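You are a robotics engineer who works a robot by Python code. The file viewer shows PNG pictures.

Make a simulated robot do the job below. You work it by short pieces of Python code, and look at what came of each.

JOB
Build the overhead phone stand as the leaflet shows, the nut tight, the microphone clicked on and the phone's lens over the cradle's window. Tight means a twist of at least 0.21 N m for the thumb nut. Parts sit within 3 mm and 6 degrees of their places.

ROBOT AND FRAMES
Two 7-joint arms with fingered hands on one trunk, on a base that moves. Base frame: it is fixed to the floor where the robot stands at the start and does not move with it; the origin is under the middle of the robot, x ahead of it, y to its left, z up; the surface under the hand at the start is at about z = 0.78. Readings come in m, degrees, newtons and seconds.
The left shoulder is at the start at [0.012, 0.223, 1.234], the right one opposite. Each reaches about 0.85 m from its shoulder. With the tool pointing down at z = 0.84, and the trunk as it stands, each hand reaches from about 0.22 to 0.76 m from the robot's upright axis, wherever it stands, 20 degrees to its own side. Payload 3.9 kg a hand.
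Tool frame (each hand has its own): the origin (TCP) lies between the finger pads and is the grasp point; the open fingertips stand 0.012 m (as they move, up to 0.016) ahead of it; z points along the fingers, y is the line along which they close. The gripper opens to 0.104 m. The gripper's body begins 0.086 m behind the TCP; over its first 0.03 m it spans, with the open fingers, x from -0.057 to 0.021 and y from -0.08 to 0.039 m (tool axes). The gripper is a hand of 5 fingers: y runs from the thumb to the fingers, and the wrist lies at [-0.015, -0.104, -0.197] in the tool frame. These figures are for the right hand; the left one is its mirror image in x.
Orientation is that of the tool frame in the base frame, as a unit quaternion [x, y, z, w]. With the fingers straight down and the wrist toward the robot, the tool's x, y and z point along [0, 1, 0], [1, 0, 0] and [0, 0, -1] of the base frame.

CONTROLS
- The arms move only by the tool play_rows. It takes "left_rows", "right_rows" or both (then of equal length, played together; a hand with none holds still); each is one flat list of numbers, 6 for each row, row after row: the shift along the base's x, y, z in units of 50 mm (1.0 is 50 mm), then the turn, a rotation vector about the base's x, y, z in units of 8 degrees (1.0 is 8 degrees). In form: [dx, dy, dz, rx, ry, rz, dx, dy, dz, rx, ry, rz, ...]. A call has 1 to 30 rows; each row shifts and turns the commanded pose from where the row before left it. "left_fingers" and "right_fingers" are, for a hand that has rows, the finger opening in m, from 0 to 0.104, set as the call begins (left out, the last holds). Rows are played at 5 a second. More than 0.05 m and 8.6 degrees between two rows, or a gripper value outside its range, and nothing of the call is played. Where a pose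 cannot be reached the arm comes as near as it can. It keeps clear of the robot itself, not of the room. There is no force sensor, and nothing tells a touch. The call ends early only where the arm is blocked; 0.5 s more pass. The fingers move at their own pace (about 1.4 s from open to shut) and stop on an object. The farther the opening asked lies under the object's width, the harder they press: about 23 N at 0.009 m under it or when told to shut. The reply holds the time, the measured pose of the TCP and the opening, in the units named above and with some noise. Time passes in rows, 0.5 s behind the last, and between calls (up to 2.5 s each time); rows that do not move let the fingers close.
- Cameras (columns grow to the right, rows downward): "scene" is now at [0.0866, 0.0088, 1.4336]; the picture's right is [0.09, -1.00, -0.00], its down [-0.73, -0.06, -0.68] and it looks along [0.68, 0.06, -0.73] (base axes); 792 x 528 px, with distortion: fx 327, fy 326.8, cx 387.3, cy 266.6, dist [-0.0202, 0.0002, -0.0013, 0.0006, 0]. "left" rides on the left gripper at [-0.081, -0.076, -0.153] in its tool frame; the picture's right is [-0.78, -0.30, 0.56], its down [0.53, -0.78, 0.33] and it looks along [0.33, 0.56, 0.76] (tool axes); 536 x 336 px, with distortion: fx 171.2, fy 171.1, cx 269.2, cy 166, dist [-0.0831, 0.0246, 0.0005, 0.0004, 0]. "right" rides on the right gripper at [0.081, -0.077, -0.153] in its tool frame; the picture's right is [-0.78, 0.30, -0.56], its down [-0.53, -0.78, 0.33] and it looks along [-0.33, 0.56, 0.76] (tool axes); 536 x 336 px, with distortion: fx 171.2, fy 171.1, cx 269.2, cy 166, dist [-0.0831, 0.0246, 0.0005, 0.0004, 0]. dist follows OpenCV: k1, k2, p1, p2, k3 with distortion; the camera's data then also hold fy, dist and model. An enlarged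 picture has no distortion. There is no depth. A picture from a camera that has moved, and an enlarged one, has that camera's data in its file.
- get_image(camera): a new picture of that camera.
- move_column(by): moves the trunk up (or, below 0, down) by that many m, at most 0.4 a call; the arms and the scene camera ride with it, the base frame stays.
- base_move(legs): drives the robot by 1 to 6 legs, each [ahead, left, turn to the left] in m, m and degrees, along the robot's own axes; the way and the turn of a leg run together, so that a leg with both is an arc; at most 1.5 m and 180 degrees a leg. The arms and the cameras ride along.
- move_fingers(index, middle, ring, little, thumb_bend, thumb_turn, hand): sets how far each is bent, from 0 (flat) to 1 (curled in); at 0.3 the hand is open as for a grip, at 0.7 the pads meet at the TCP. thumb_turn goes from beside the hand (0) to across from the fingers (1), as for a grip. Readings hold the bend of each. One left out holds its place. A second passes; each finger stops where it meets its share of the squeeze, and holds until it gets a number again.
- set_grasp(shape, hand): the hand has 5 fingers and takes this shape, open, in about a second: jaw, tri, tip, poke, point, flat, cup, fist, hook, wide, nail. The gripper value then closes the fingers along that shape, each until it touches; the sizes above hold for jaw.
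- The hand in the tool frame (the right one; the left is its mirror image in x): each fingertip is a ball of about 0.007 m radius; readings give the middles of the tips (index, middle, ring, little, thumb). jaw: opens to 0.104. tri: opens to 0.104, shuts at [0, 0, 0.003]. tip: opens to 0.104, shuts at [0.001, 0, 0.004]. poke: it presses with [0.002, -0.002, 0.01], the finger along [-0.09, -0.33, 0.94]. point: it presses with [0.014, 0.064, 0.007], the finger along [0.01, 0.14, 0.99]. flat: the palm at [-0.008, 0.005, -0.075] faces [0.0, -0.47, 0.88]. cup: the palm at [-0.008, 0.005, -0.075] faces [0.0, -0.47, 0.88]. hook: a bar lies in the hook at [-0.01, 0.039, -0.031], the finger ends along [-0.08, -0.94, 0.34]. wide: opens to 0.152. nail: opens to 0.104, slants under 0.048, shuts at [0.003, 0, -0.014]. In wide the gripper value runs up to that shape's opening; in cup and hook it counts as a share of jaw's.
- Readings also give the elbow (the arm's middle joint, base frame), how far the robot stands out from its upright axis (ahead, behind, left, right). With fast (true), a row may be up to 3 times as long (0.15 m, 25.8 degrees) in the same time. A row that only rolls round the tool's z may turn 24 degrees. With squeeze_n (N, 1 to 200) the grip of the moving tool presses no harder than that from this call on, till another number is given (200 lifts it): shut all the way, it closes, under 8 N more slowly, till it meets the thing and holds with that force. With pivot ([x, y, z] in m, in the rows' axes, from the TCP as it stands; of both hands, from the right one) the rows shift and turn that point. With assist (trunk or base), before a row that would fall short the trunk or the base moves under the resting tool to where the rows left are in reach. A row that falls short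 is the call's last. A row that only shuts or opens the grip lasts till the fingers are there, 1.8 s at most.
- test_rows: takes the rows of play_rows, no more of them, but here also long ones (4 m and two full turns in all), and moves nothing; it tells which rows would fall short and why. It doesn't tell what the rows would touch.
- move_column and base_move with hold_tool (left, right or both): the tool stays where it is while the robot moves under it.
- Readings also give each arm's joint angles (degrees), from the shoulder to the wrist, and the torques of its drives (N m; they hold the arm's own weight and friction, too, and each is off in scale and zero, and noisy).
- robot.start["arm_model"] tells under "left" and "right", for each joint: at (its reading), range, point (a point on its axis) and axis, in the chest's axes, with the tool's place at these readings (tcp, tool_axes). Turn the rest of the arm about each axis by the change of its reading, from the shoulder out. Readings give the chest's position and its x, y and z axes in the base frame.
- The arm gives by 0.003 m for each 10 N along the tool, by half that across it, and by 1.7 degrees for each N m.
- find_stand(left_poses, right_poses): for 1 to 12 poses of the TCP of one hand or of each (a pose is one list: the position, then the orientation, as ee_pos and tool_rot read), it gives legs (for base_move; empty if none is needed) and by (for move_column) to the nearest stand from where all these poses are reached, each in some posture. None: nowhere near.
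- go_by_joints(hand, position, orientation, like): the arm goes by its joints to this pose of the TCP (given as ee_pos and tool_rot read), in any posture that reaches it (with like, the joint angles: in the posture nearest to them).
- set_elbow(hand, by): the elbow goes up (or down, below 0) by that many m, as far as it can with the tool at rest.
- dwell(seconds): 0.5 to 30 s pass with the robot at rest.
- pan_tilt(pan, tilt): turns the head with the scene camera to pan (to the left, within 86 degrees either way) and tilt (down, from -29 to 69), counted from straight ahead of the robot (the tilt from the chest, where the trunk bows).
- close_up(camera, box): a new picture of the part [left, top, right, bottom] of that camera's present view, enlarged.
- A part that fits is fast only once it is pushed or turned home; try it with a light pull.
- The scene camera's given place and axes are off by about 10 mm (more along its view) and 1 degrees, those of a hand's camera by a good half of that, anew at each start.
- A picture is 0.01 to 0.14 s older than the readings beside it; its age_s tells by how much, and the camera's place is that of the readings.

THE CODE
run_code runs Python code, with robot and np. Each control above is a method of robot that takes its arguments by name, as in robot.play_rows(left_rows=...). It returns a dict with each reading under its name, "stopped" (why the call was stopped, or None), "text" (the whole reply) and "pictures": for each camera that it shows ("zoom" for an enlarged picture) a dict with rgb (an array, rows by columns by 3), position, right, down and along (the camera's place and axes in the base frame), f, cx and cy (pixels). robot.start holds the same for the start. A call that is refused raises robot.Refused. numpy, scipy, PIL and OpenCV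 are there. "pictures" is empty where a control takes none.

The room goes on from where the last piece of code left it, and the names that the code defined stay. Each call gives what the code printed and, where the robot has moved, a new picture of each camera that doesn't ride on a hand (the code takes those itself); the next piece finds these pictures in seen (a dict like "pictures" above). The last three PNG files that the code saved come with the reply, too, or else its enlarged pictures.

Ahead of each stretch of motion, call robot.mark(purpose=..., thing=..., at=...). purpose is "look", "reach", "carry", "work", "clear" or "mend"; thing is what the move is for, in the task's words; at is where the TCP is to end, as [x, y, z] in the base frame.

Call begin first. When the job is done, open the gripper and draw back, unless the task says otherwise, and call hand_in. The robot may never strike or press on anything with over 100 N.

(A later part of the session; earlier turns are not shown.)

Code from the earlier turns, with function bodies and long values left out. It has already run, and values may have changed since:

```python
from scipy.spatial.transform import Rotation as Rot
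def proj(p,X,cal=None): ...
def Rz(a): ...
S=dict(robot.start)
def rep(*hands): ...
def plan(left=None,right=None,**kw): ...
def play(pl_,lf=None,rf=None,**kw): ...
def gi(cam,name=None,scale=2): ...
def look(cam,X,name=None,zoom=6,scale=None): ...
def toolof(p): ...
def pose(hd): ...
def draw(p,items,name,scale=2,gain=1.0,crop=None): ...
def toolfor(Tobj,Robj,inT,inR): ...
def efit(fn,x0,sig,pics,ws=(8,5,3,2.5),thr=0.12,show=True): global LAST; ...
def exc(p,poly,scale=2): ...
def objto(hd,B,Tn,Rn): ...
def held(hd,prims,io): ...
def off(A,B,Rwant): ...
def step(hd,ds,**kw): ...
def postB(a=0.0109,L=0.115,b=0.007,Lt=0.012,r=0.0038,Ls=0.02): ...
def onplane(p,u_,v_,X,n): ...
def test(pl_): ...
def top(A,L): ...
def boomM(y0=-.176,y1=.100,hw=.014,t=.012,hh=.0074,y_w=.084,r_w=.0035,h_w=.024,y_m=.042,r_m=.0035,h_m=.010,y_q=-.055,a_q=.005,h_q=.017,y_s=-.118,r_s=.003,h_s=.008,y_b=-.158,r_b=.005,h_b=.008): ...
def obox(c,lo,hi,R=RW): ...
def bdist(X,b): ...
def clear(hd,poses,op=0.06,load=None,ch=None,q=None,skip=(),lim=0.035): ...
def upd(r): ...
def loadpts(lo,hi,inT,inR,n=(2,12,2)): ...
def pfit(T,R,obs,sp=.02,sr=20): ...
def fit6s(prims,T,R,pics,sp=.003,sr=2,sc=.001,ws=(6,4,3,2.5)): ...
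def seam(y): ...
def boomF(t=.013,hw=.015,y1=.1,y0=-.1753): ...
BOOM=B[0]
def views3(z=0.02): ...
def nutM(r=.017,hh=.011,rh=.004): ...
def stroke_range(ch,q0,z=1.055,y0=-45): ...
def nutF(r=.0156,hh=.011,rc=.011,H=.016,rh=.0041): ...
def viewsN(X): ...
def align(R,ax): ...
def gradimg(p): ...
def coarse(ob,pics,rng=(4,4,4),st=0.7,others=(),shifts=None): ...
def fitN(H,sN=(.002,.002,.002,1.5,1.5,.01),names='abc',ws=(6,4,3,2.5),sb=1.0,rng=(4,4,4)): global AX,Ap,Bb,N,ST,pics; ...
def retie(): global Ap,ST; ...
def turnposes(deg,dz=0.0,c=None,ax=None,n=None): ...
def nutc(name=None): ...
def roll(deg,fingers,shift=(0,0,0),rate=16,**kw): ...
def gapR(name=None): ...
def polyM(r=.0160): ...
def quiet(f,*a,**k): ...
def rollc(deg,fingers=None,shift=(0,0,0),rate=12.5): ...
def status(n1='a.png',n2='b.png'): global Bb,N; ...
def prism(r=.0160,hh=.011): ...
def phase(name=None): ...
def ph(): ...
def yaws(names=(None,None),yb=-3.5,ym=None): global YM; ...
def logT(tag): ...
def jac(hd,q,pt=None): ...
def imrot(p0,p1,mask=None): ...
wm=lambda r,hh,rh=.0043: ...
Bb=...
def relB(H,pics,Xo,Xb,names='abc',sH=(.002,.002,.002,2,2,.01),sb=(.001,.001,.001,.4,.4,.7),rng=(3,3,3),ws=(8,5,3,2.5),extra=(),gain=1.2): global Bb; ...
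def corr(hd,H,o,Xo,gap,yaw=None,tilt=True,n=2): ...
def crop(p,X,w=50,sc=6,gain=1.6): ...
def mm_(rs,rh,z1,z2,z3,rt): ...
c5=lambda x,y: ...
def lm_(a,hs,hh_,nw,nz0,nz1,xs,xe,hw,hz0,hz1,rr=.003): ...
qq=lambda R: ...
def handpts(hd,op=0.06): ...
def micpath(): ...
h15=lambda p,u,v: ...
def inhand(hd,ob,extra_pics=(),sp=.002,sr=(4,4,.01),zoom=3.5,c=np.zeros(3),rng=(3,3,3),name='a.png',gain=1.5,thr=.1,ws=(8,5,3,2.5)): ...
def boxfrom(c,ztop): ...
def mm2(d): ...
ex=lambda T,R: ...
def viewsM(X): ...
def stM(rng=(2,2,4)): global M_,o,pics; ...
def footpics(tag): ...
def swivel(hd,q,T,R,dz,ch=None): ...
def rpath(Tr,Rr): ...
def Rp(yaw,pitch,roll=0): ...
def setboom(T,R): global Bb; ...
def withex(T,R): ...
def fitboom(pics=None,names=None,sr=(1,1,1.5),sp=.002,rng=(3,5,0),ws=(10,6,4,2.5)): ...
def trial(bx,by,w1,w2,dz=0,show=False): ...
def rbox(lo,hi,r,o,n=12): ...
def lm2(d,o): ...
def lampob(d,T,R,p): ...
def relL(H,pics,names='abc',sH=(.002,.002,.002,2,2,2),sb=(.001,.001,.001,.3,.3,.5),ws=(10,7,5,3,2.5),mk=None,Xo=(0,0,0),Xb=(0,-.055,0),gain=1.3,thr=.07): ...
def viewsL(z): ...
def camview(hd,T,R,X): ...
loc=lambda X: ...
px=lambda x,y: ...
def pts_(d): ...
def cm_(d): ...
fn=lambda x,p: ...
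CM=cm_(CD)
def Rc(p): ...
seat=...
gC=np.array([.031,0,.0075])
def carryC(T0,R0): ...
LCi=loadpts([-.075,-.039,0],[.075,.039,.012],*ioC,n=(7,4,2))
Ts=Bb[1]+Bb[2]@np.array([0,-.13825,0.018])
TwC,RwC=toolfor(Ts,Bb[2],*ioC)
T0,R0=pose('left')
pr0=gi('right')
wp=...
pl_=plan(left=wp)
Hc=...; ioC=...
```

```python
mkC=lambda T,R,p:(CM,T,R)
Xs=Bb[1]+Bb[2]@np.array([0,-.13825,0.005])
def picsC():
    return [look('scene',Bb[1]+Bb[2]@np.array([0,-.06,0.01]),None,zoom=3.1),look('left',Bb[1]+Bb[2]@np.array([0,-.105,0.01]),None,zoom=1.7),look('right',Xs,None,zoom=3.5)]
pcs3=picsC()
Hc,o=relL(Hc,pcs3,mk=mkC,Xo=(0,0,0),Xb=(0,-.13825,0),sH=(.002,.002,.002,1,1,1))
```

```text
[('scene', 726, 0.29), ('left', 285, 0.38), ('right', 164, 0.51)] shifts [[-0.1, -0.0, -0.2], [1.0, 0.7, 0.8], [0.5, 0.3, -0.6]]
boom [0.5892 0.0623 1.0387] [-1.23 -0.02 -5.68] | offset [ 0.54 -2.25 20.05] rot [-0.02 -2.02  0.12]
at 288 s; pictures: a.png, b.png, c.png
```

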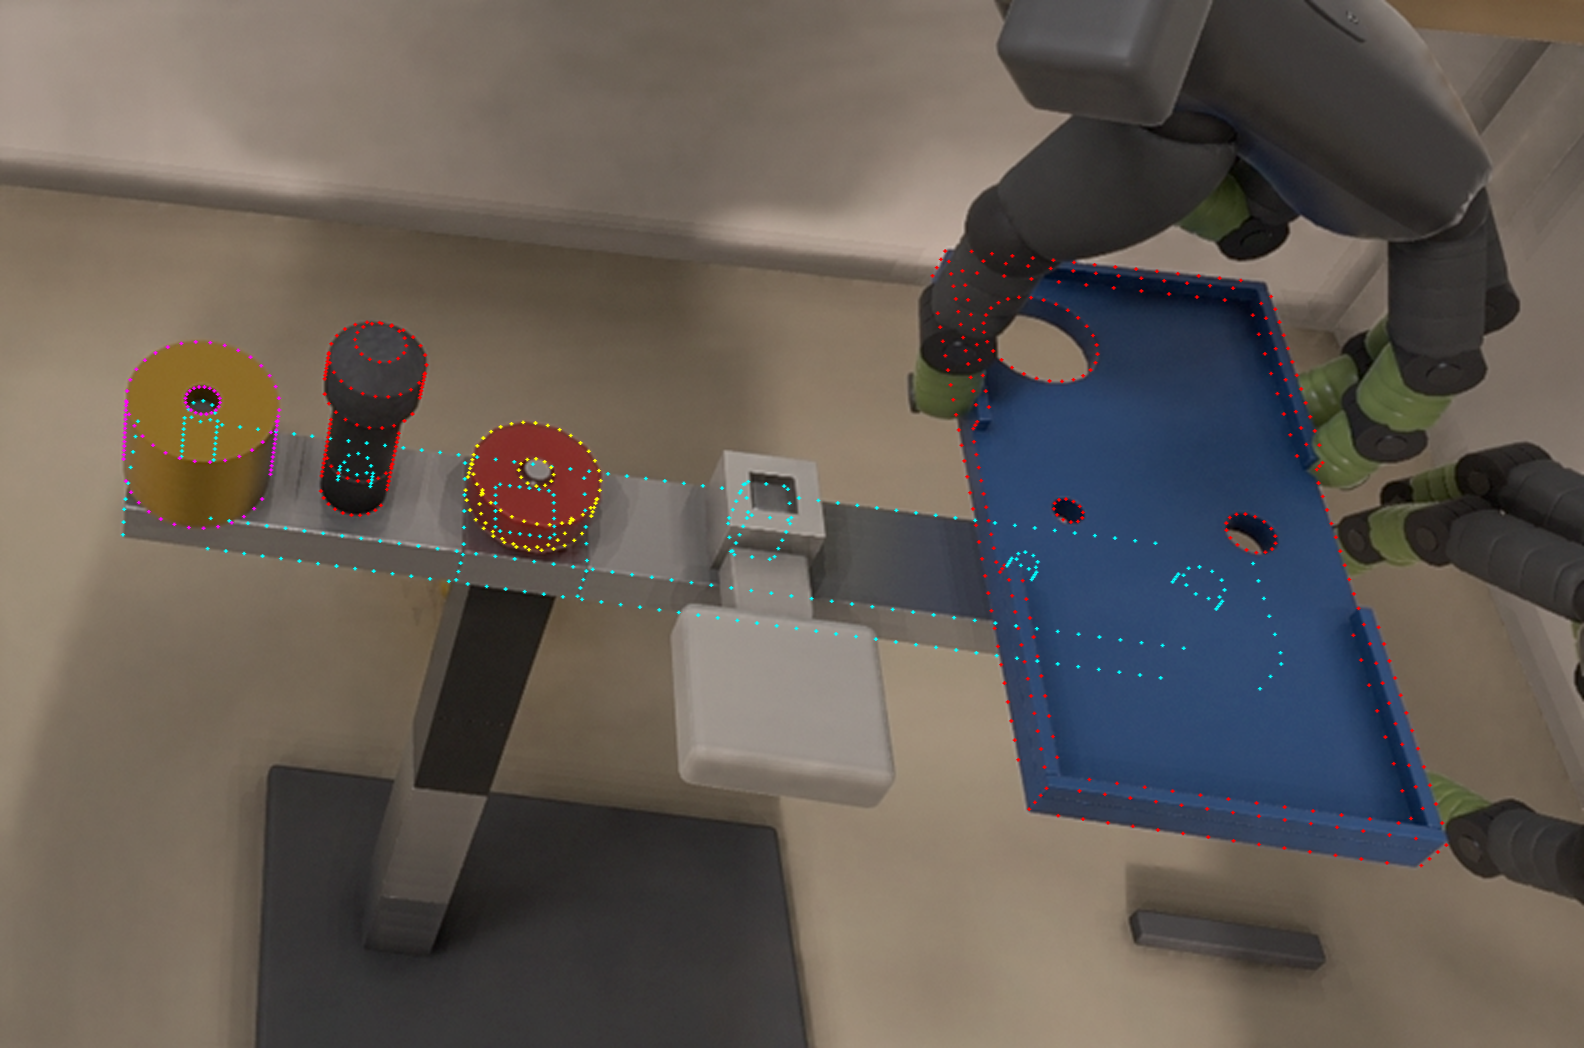

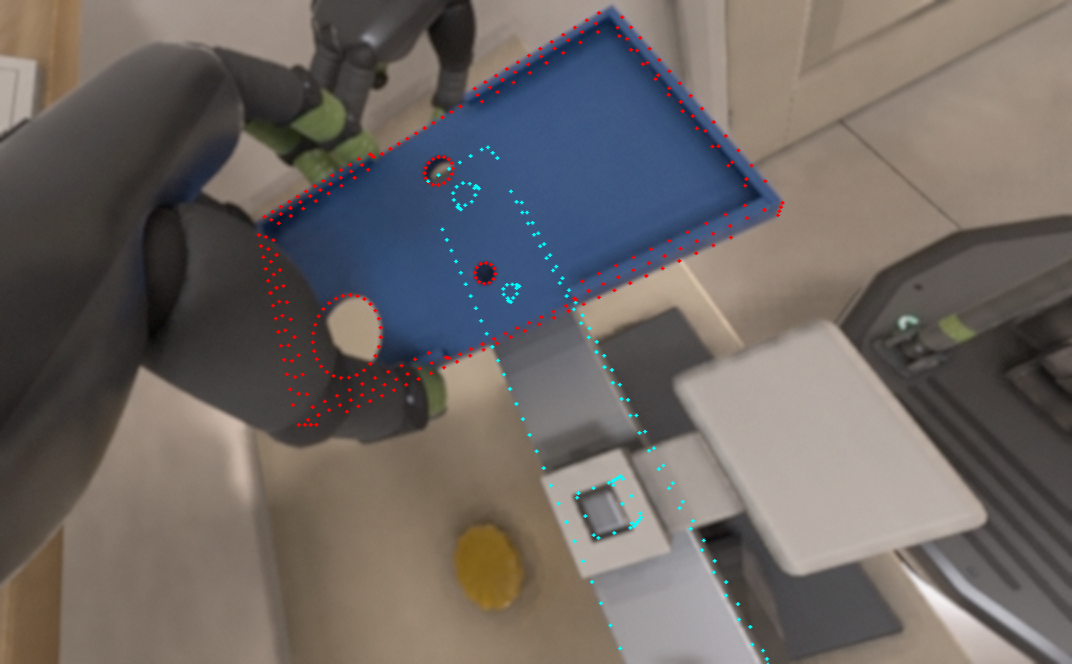

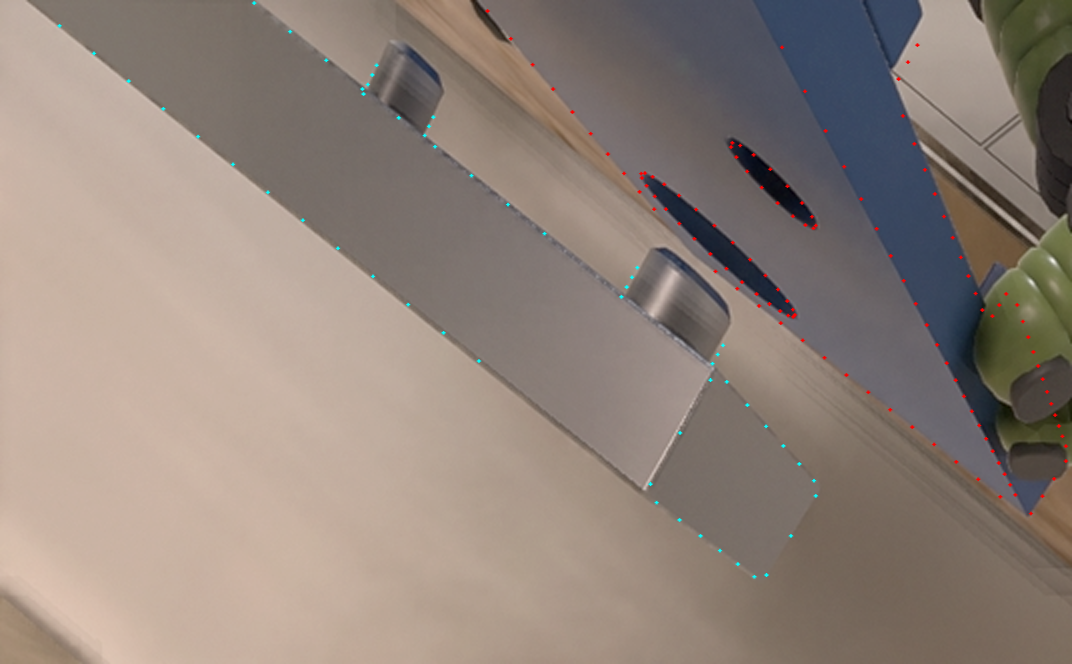

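```python
Hc=corr('left',Hc,o,(0,0,0),9.0,yaw=0); rep('left')
pcs3=picsC()
Hc,o=relL(Hc,pcs3,mk=mkC,Xo=(0,0,0),Xb=(0,-.13825,0),sH=(.002,.002,.002,1,1,1))
```

```text
move [  0.09   1.91 -12.26] [ 0.22  2.01 -0.17]
left [ 0.6087 -0.077   1.0605] y [-0.097 -0.995  0.028] z [-0.095 -0.019 -0.995] open 0.0703 q [92.4, -10.1, -88.4, 63.7, 111.6, -58.1, -25.4] elb [0.5468, 0.3198, 1.2445]
t 288.5 stopped None base [0.2131, 0.1737, -0.2] out [0.488, 0.338, 0.284, 0.503]
[('scene', 723, 0.32), ('left', 276, 0.44), ('right', 157, 0.41)] shifts [[-0.0, 0.8, -0.5], [1.9, 0.1, -0.1], [1.1, 1.5, -1.0]]
boom [0.5892 0.0614 1.0389] [-1.27 -0.02 -5.68] | offset [-1.34  2.2   8.17] rot [ 0.05  0.08 -0.14]
at 288 s; pictures: scene, a.png, b.png, c.png
```

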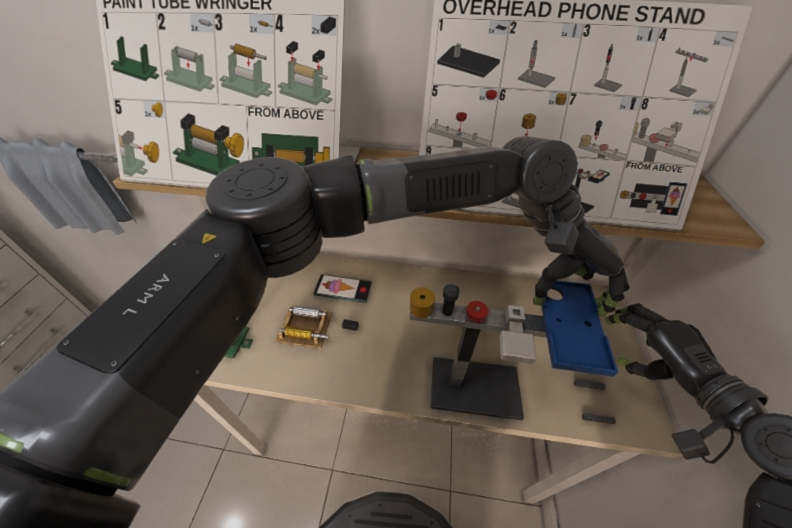

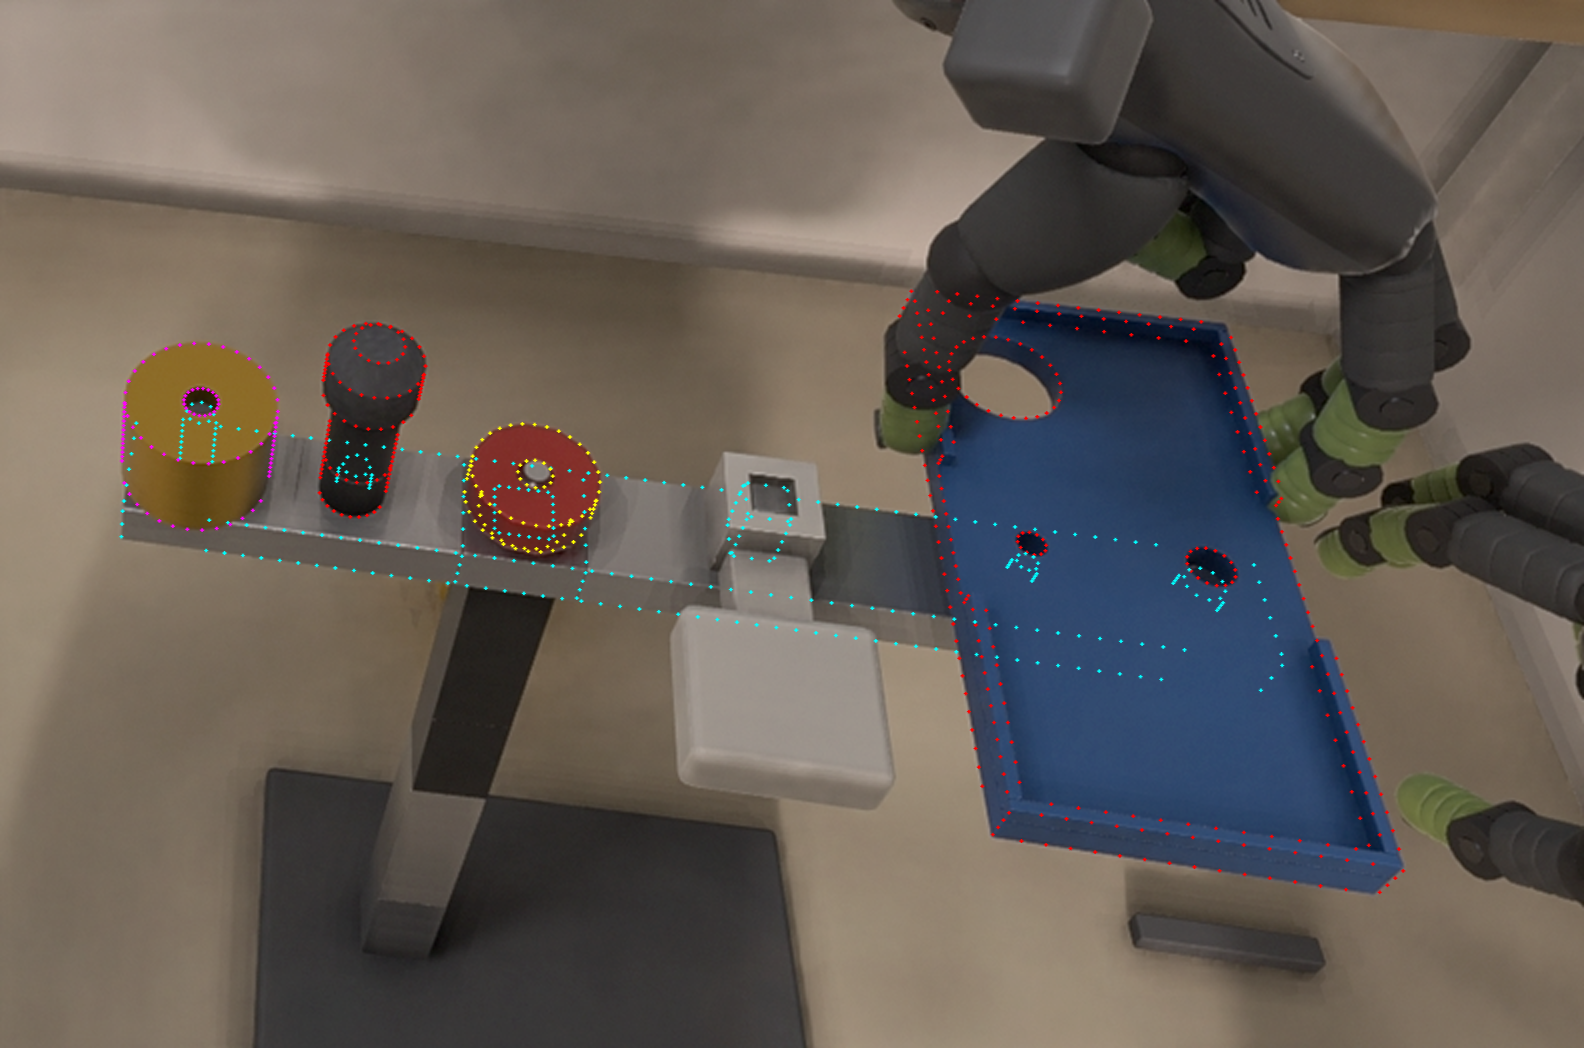

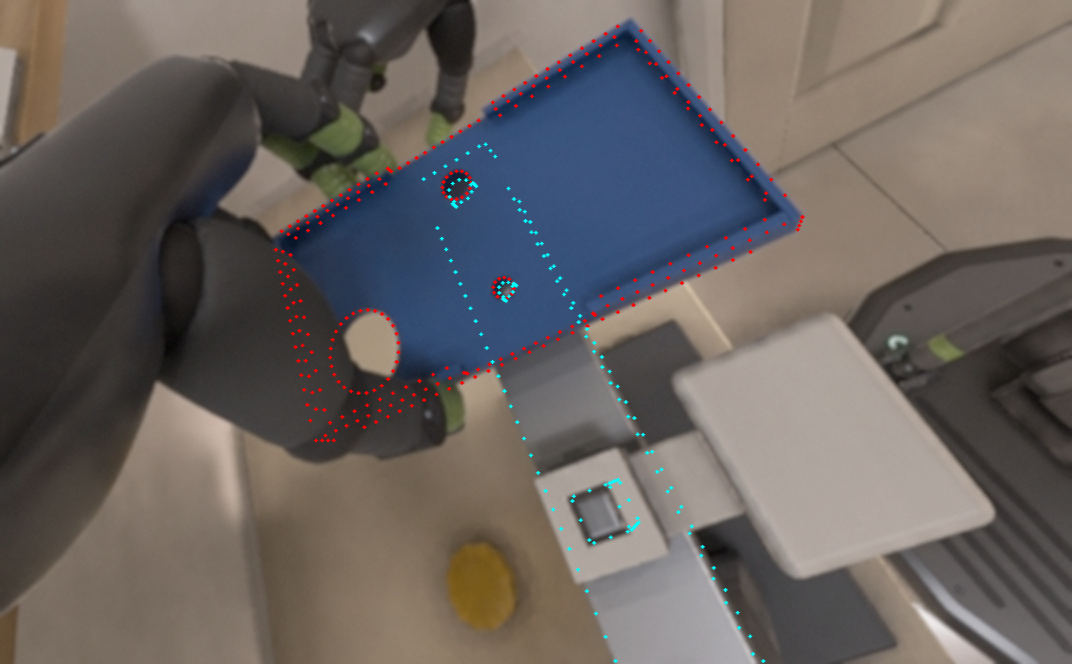

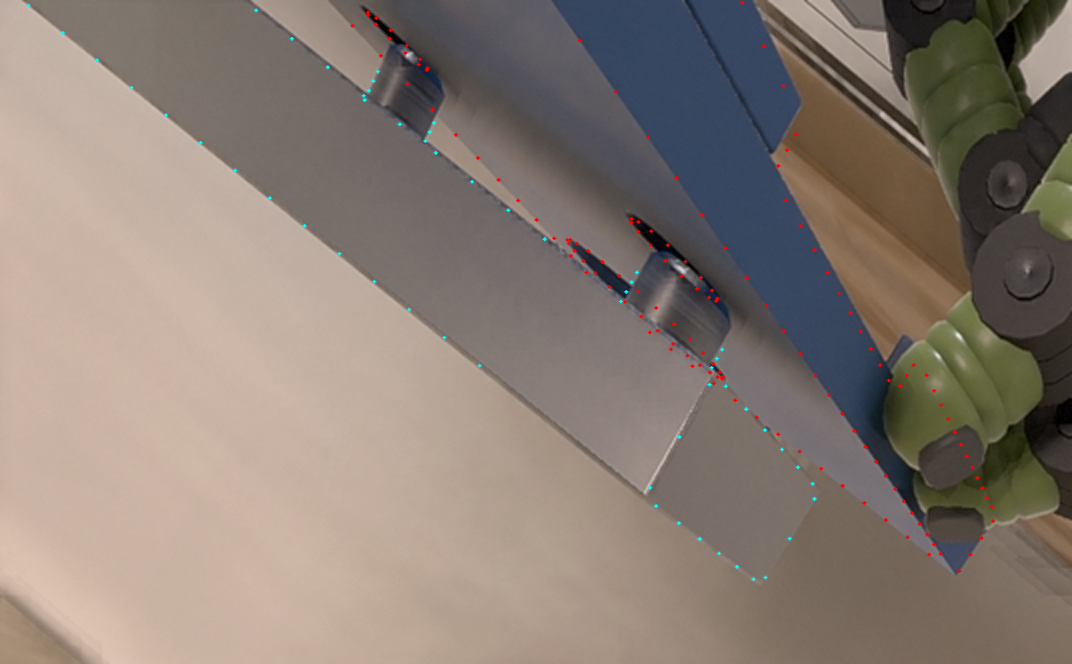

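```python
pcs3=picsC(); print(toolof(pcs3[1])[0])
Hc,o=relL(Hc,pcs3,mk=mkC,Xo=(0,0,0),Xb=(0,-.13825,0),sH=(.002,.002,.002,1,1,1),names='')
z1=look('right',Bb[1]+Bb[2]@np.array([0,-.14,0.005]),'a.png',zoom=6); z2=look('left',Bb[1]+Bb[2]@np.array([0,-.138,0.015]),None,zoom=6)
draw(z2,[],'b.png',gain=1.8)
```

```text
[ 0.6087 -0.077   1.0605]
[('scene', 716, 0.32), ('left', 280, 0.41), ('right', 156, 0.42)] shifts [[-0.1, 0.9, -0.4], [2.0, -0.0, -0.2], [0.6, 1.3, -1.0]]
boom [0.5892 0.0613 1.0389] [-1.28 -0.01 -5.65] | offset [-1.43  2.3   8.16] rot [ 0.11  0.1  -0.16]
at 288 s; pictures: a.png, b.png
```

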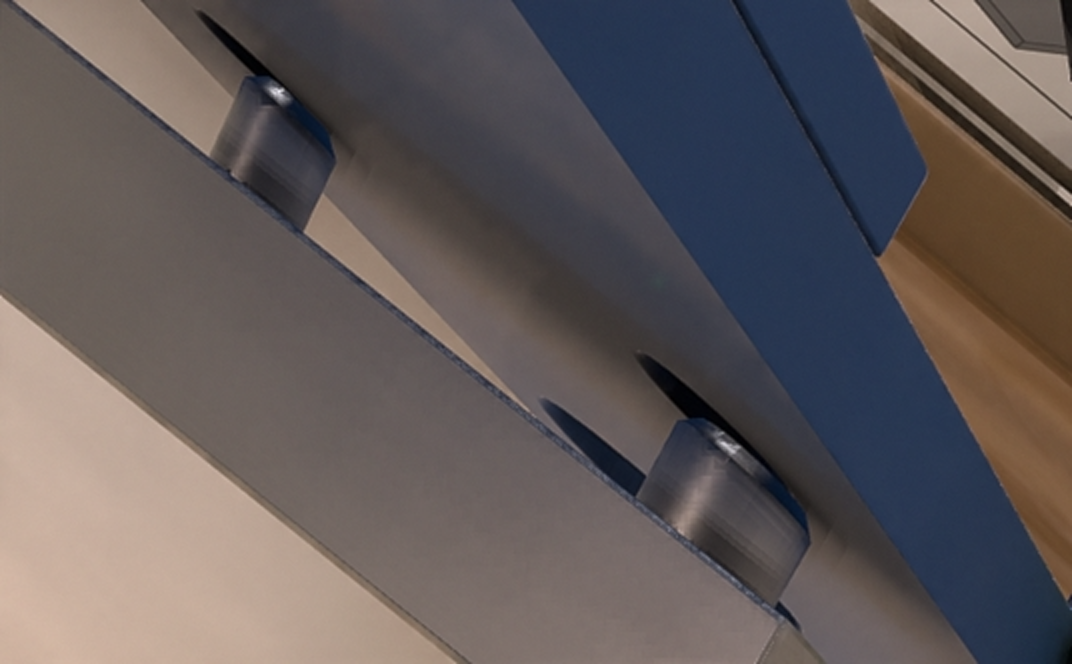

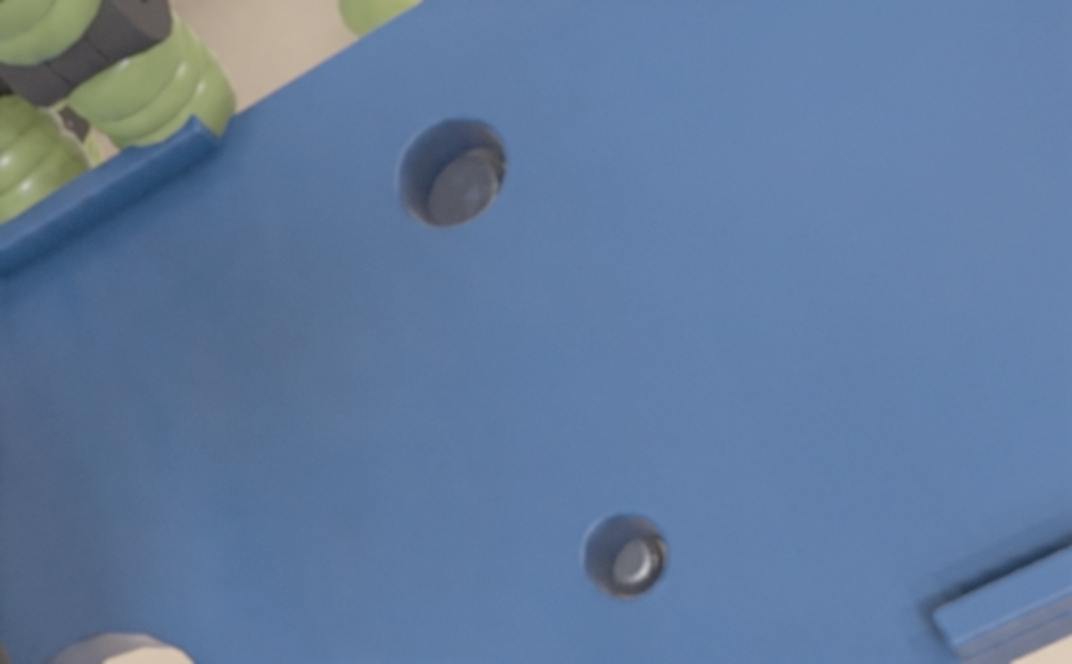

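```python
d=Bb[2]@np.array([1.2,-2.0,0.2]); step('left',[tuple(d)]); rep('left')
Hc=(CM,Hc[1]+d/1000,Hc[2])
pcs3=picsC()
Hc,o=relL(Hc,pcs3,mk=mkC,Xo=(0,0,0),Xb=(0,-.13825,0),sH=(.002,.002,.002,1,1,1),names='')
z1=look('right',Bb[1]+Bb[2]@np.array([0,-.14,0.005]),'a.png',zoom=6); z2=look('left',Bb[1]+Bb[2]@np.array([0,-.138,0.015]),None,zoom=6)
draw(z2,[],'b.png',gain=1.8);
```

```text
left [ 0.6112 -0.0789  1.0602] y [-0.095 -0.995  0.028] z [-0.097 -0.019 -0.995] open 0.0703 q [92.3, -10.9, -88.2, 62.2, 111.8, -58.6, -26.1] elb [0.5436, 0.3161, 1.241]
t 289.1 stopped None base [0.2131, 0.1737, -0.2] out [0.491, 0.338, 0.284, 0.503]
[('scene', 728, 0.33), ('left', 287, 0.41), ('right', 161, 0.54)] shifts [[0.5, 0.7, -0.1], [2.6, 0.8, -0.4], [0.9, 0.7, -0.9]]
boom [0.589  0.0615 1.0388] [-1.29  0.05 -5.62] | offset [ 0.75 -0.57  7.78] rot [ 0.14 -0.04 -0.2 ]
at 289 s; pictures: scene, a.png, b.png
```

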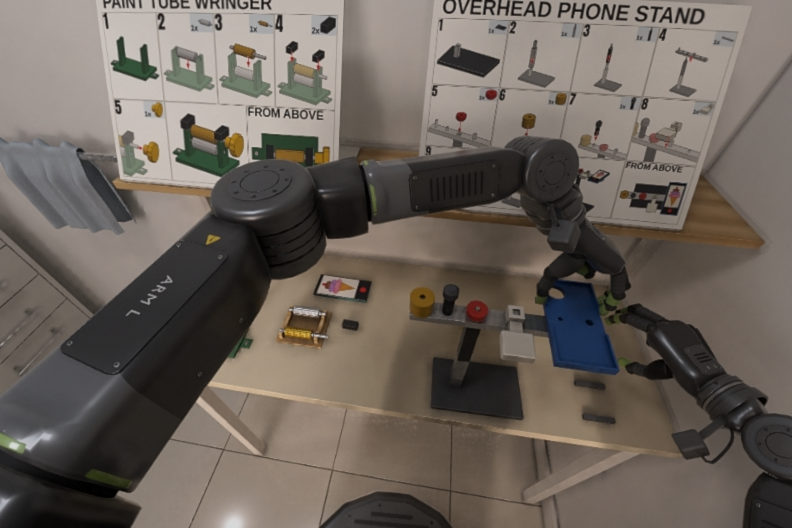

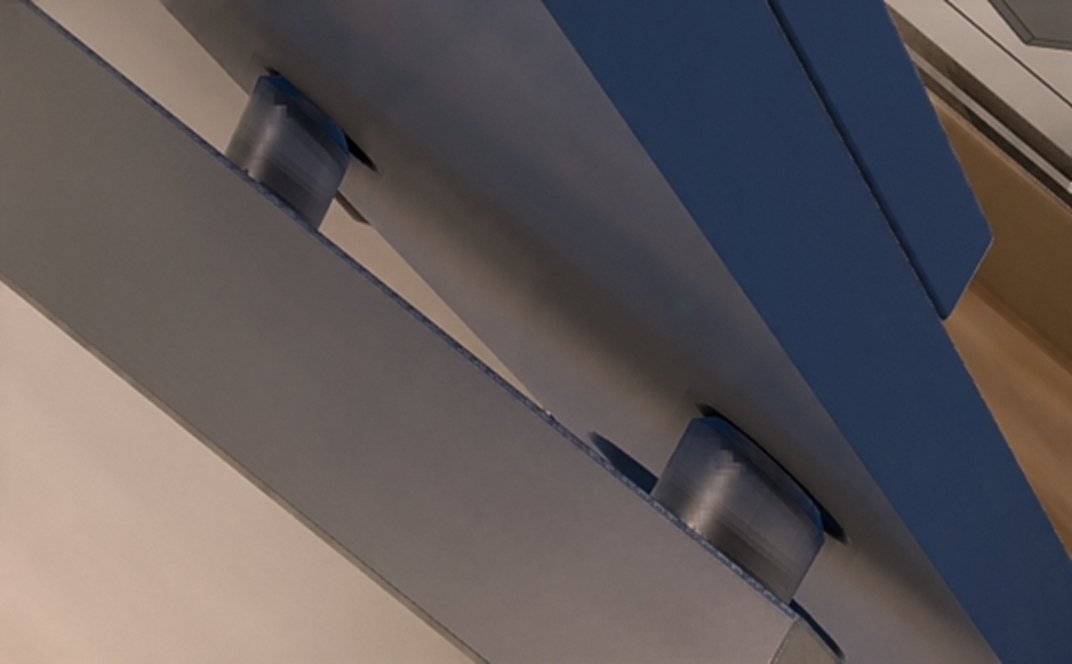

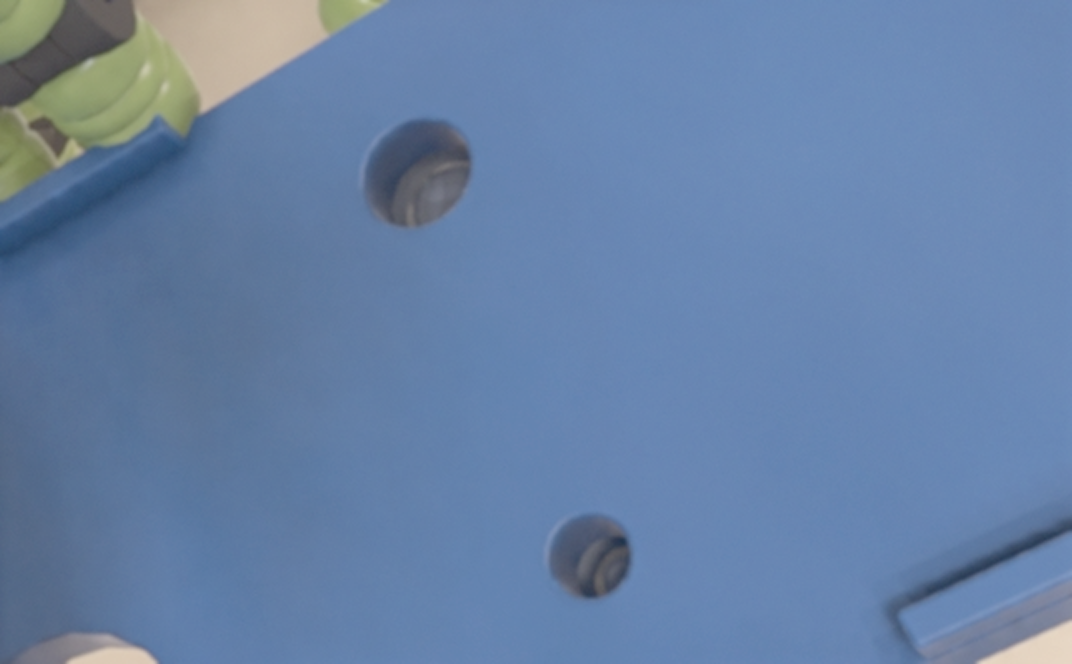

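```python
tqa=S['left_joint torques']
d=Bb[2]@np.array([-0.4,0.3,-1.8]); d2=Bb[2]@np.array([0,0,-2.2]); step('left',[tuple(d),tuple(d2)]); rep('left'); print(tqa,S['left_joint torques'])
Hc=(CM,Hc[1]+(d+d2)/1000,Hc[2])
pcs3=picsC()
Hc,o=relL(Hc,pcs3,mk=mkC,Xo=(0,0,0),Xb=(0,-.13825,0),sH=(.002,.002,.002,1,1,1),names='')
z1=look('right',Bb[1]+Bb[2]@np.array([0,-.14,0.005]),'a.png',zoom=6); z2=look('left',Bb[1]+Bb[2]@np.array([0,-.138,0.015]),None,zoom=6)
draw(z2,[],'b.png',gain=1.8);
```

```text
left [ 0.6089 -0.0791  1.0576] y [-0.095 -0.995  0.03 ] z [-0.098 -0.021 -0.995] open 0.0702 q [91.9, -10.5, -88.4, 62.9, 111.4, -58.2, -25.9] elb [0.5465, 0.3158, 1.2413]
t 289.8 stopped None base [0.2131, 0.1737, -0.2] out [0.49, 0.338, 0.284, 0.503]
[16.5, -0.16, 7.49, -0.44, 0.43, 0.76, -0.09] [16.91, 0.56, 7.07, 0.21, 0.4, 0.62, -0.08]
[('scene', 716, 0.31), ('left', 272, 0.36), ('right', 129, 0.44)] shifts [[0.7, 0.9, -0.3], [0.9, -0.1, 1.5], [-2.8, -0.5, -0.8]]
boom [0.5888 0.0616 1.0387] [-1.26  0.06 -5.59] | offset [0.12 0.13 4.04] rot [0.12 0.5  0.01]
at 290 s; pictures: scene, a.png, b.png
```

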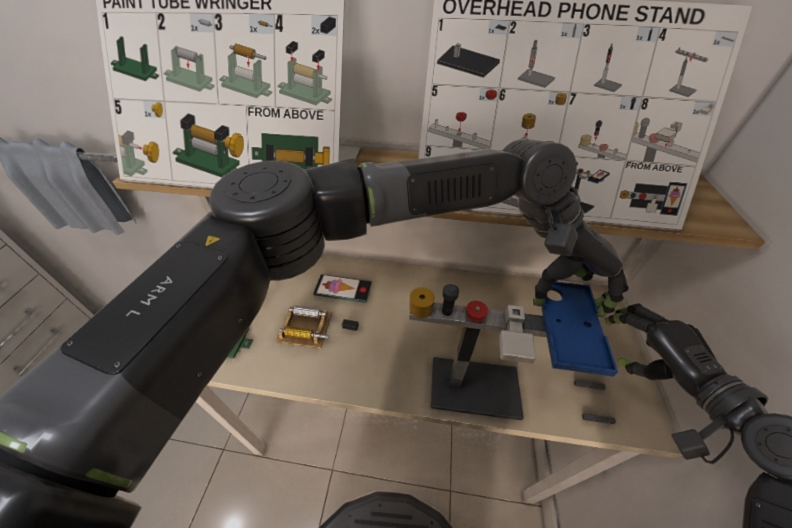

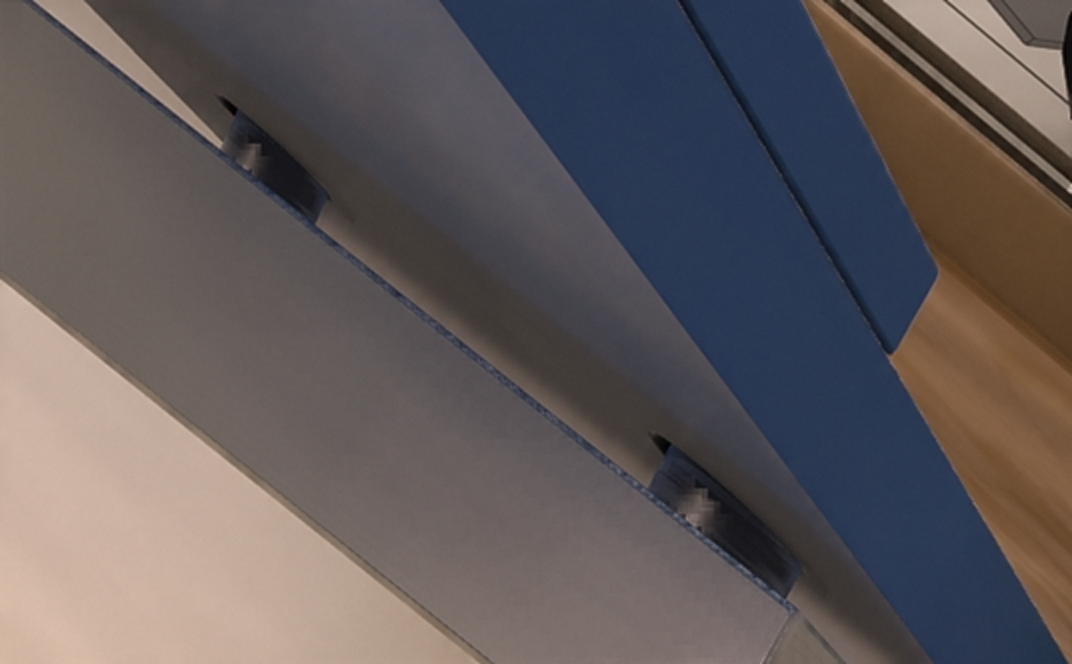

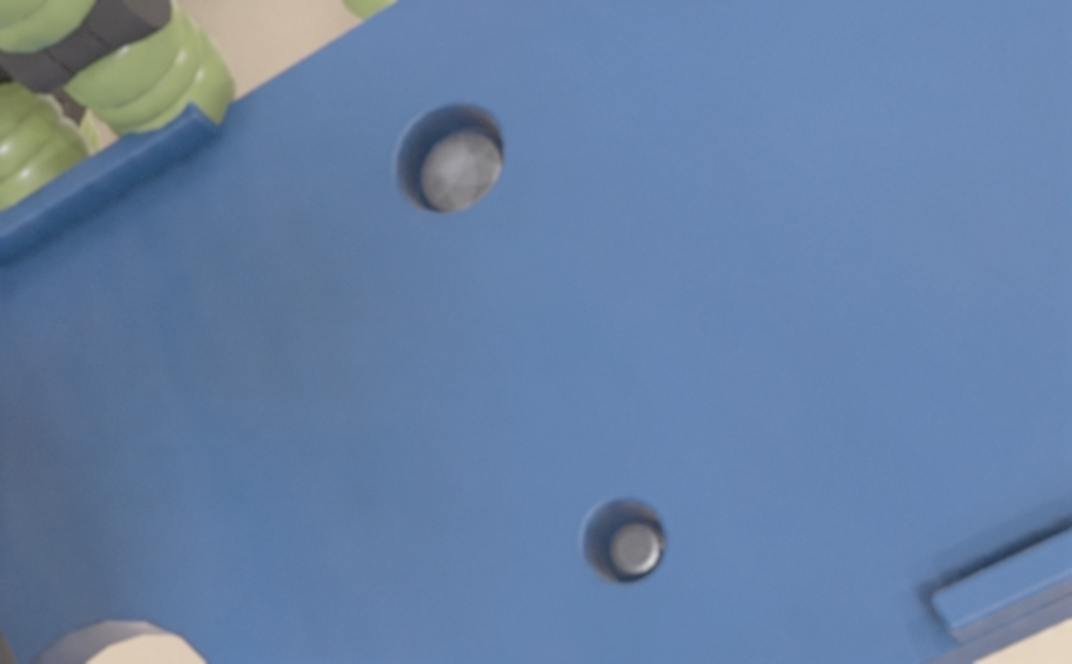

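```python
d=Bb[2]@np.array([0,0,-2.4]); d2=Bb[2]@np.array([0,0,-2.0]); step('left',[tuple(d)+(0,-.3,0),tuple(d2)]); rep('left'); print(S['left_joint torques'])
Hc=(CM,Hc[1]+(d+d2)/1000*.92,Hc[2])
pcs3=picsC()
Hc,o=relL(Hc,pcs3,mk=mkC,Xo=(0,0,0),Xb=(0,-.13825,0),sH=(.002,.002,.002,1,1,1),names='')
z1=look('right',Bb[1]+Bb[2]@np.array([0,-.14,0.005]),'a.png',zoom=6); z2=look('left',Bb[1]+Bb[2]@np.array([0,-.138,0.015]),None,zoom=6)
draw(z2,[],'b.png',gain=1.8); print([ (q[0],) for q in BOOM if q[0]=='solid'][:3]); print([q for q in BOOM if q[0]=='solid'])
```

```text
left [ 0.6091 -0.0801  1.0518] y [-0.094 -0.995  0.026] z [-0.089 -0.017 -0.996] open 0.0702 q [91.6, -10.5, -88.8, 63.2, 110.7, -57.6, -25.7] elb [0.5476, 0.3127, 1.2384]
t 290.5 stopped None base [0.2131, 0.1737, -0.2] out [0.488, 0.338, 0.284, 0.503]
[16.51, -0.93, 6.33, -0.65, 0.33, 0.31, -0.13]
[('scene', 724, 0.32), ('left', 282, 0.53), ('right', 91, 0.4)] shifts [[0.5, 0.6, 0.3], [1.2, -1.1, 0.9], [-6.6, -2.3, -0.6]]
boom [0.5887 0.0616 1.0386] [-1.16  0.14 -5.77] | offset [0.53 0.31 0.46] rot [0.53 1.78 0.11]
[('solid',), ('solid',)]
[('solid', array([-0.015 , -0.175 , -0.0135]), array([0.015 , 0.0999, 0.    ])), ('solid', array([-0.005 , -0.0601,  0.    ]), array([ 0.005 , -0.05  ,  0.0168]))]
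at 291 s; pictures: scene, a.png, b.png
```

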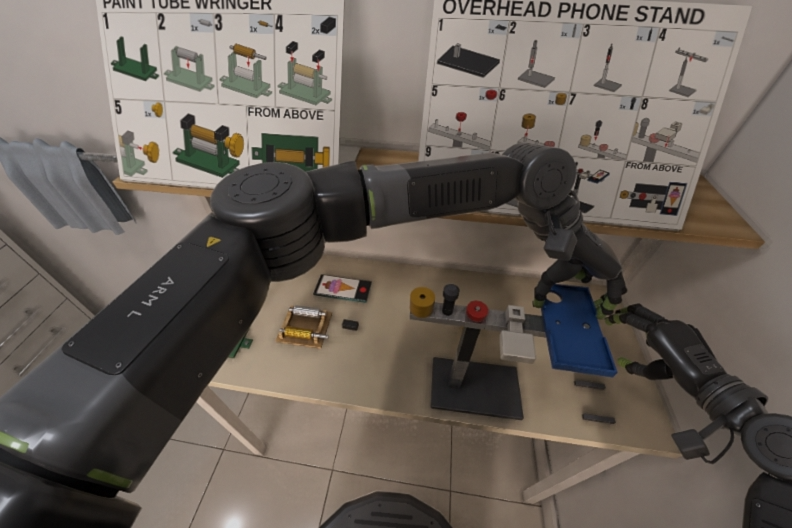

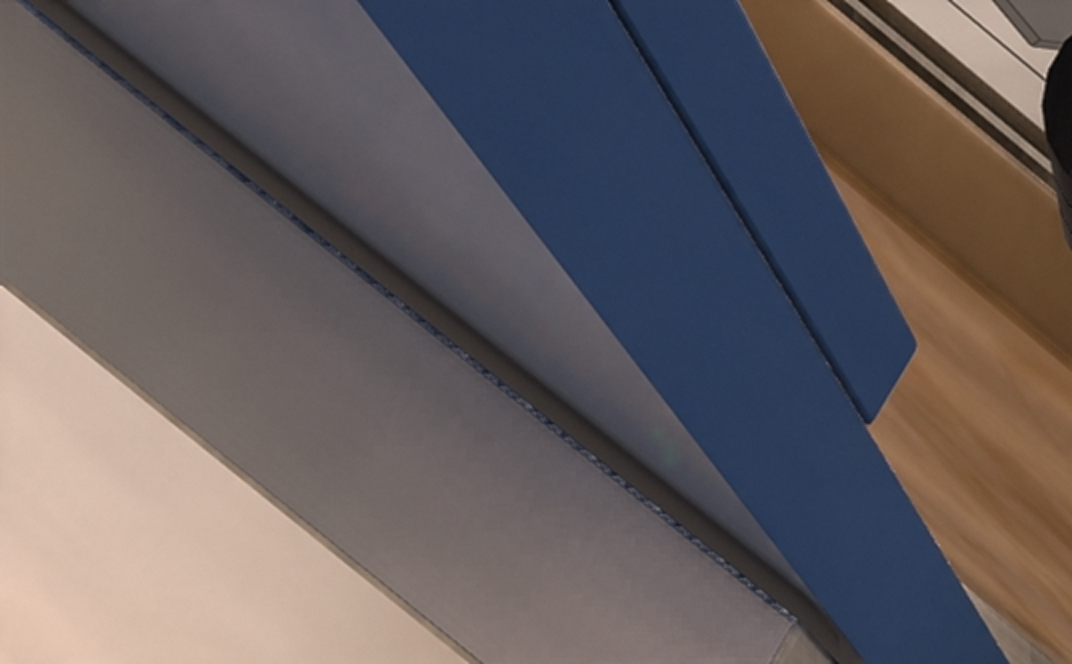

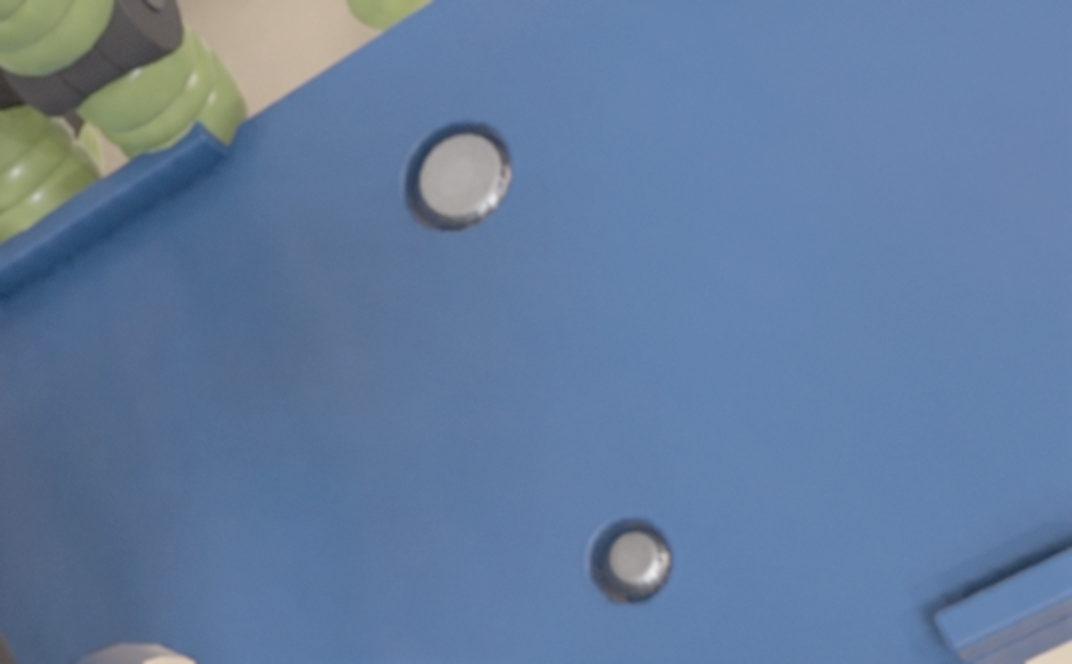

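```python
b_,m_=yaws(ym=-5.7)
Th,_=pose('left'); rr=(Th-Bb[1])*1000; a_=1.2; dd=Rz(a_)@rr-rr
robot.mark(purpose='work',thing='cradle and boom, squared to the base',at=[float(v) for v in Th+dd/1000])
step('left',[(dd[0]/2,dd[1]/2,0.5,0,-.2,a_/2),(dd[0]/2,dd[1]/2,0.2,0,0,a_/2)]); rep('left'); print(S['left_joint torques'])
setboom(Bb[1],Rz(a_)@Bb[2]); Hc=(CM,Bb[1]+Bb[2]@np.array([0,-.13825,0.0003]),Bb[2])
pcs3=picsC()
Hc,o=relL(Hc,pcs3,mk=mkC,Xo=(0,0,0),Xb=(0,-.13825,0),sH=(.002,.002,.002,1,1,1),sb=(.002,.001,.001,.5,.5,1),names='ab')
b_,m_=yaws(ym=-4.5)
```

```text
base [0.5858 0.0597 0.795 ] -3.47 ('scene', 67, 0.13) | boom [0.5894 0.0621 1.0386] -5.2 rx -0.7 ('scene', 210, 0.49)
left [ 0.6122 -0.0781  1.0529] y [-0.071 -0.997  0.03 ] z [-0.087 -0.024 -0.996] open 0.0702 q [91.8, -10.1, -88.9, 63.7, 110.2, -56.8, -24.3] elb [0.5449, 0.3199, 1.2385]
t 291.2 stopped None base [0.2131, 0.1737, -0.2] out [0.488, 0.338, 0.284, 0.503]
[17.37, -0.34, 7.04, -0.03, 0.32, 0.81, -0.08]
[('scene', 726, 0.34), ('left', 278, 0.45), ('right', 102, 0.41)] shifts [[1.6, 0.9, 0.1], [2.5, 0.6, 0.5], [-4.7, -1.5, -0.7]]
boom [0.5883 0.0613 1.0387] [-1.14  0.34 -4.85] | offset [0.72 0.25 0.29] rot [ 0.18 -0.41  0.44]
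base [0.5858 0.0597 0.795 ] -3.44 ('scene', 69, 0.15) | boom [0.59   0.062  1.0387] -4.33 rx -0.61 ('scene', 209, 0.47)
at 291 s; pictures: scene, a.png, b.png
```

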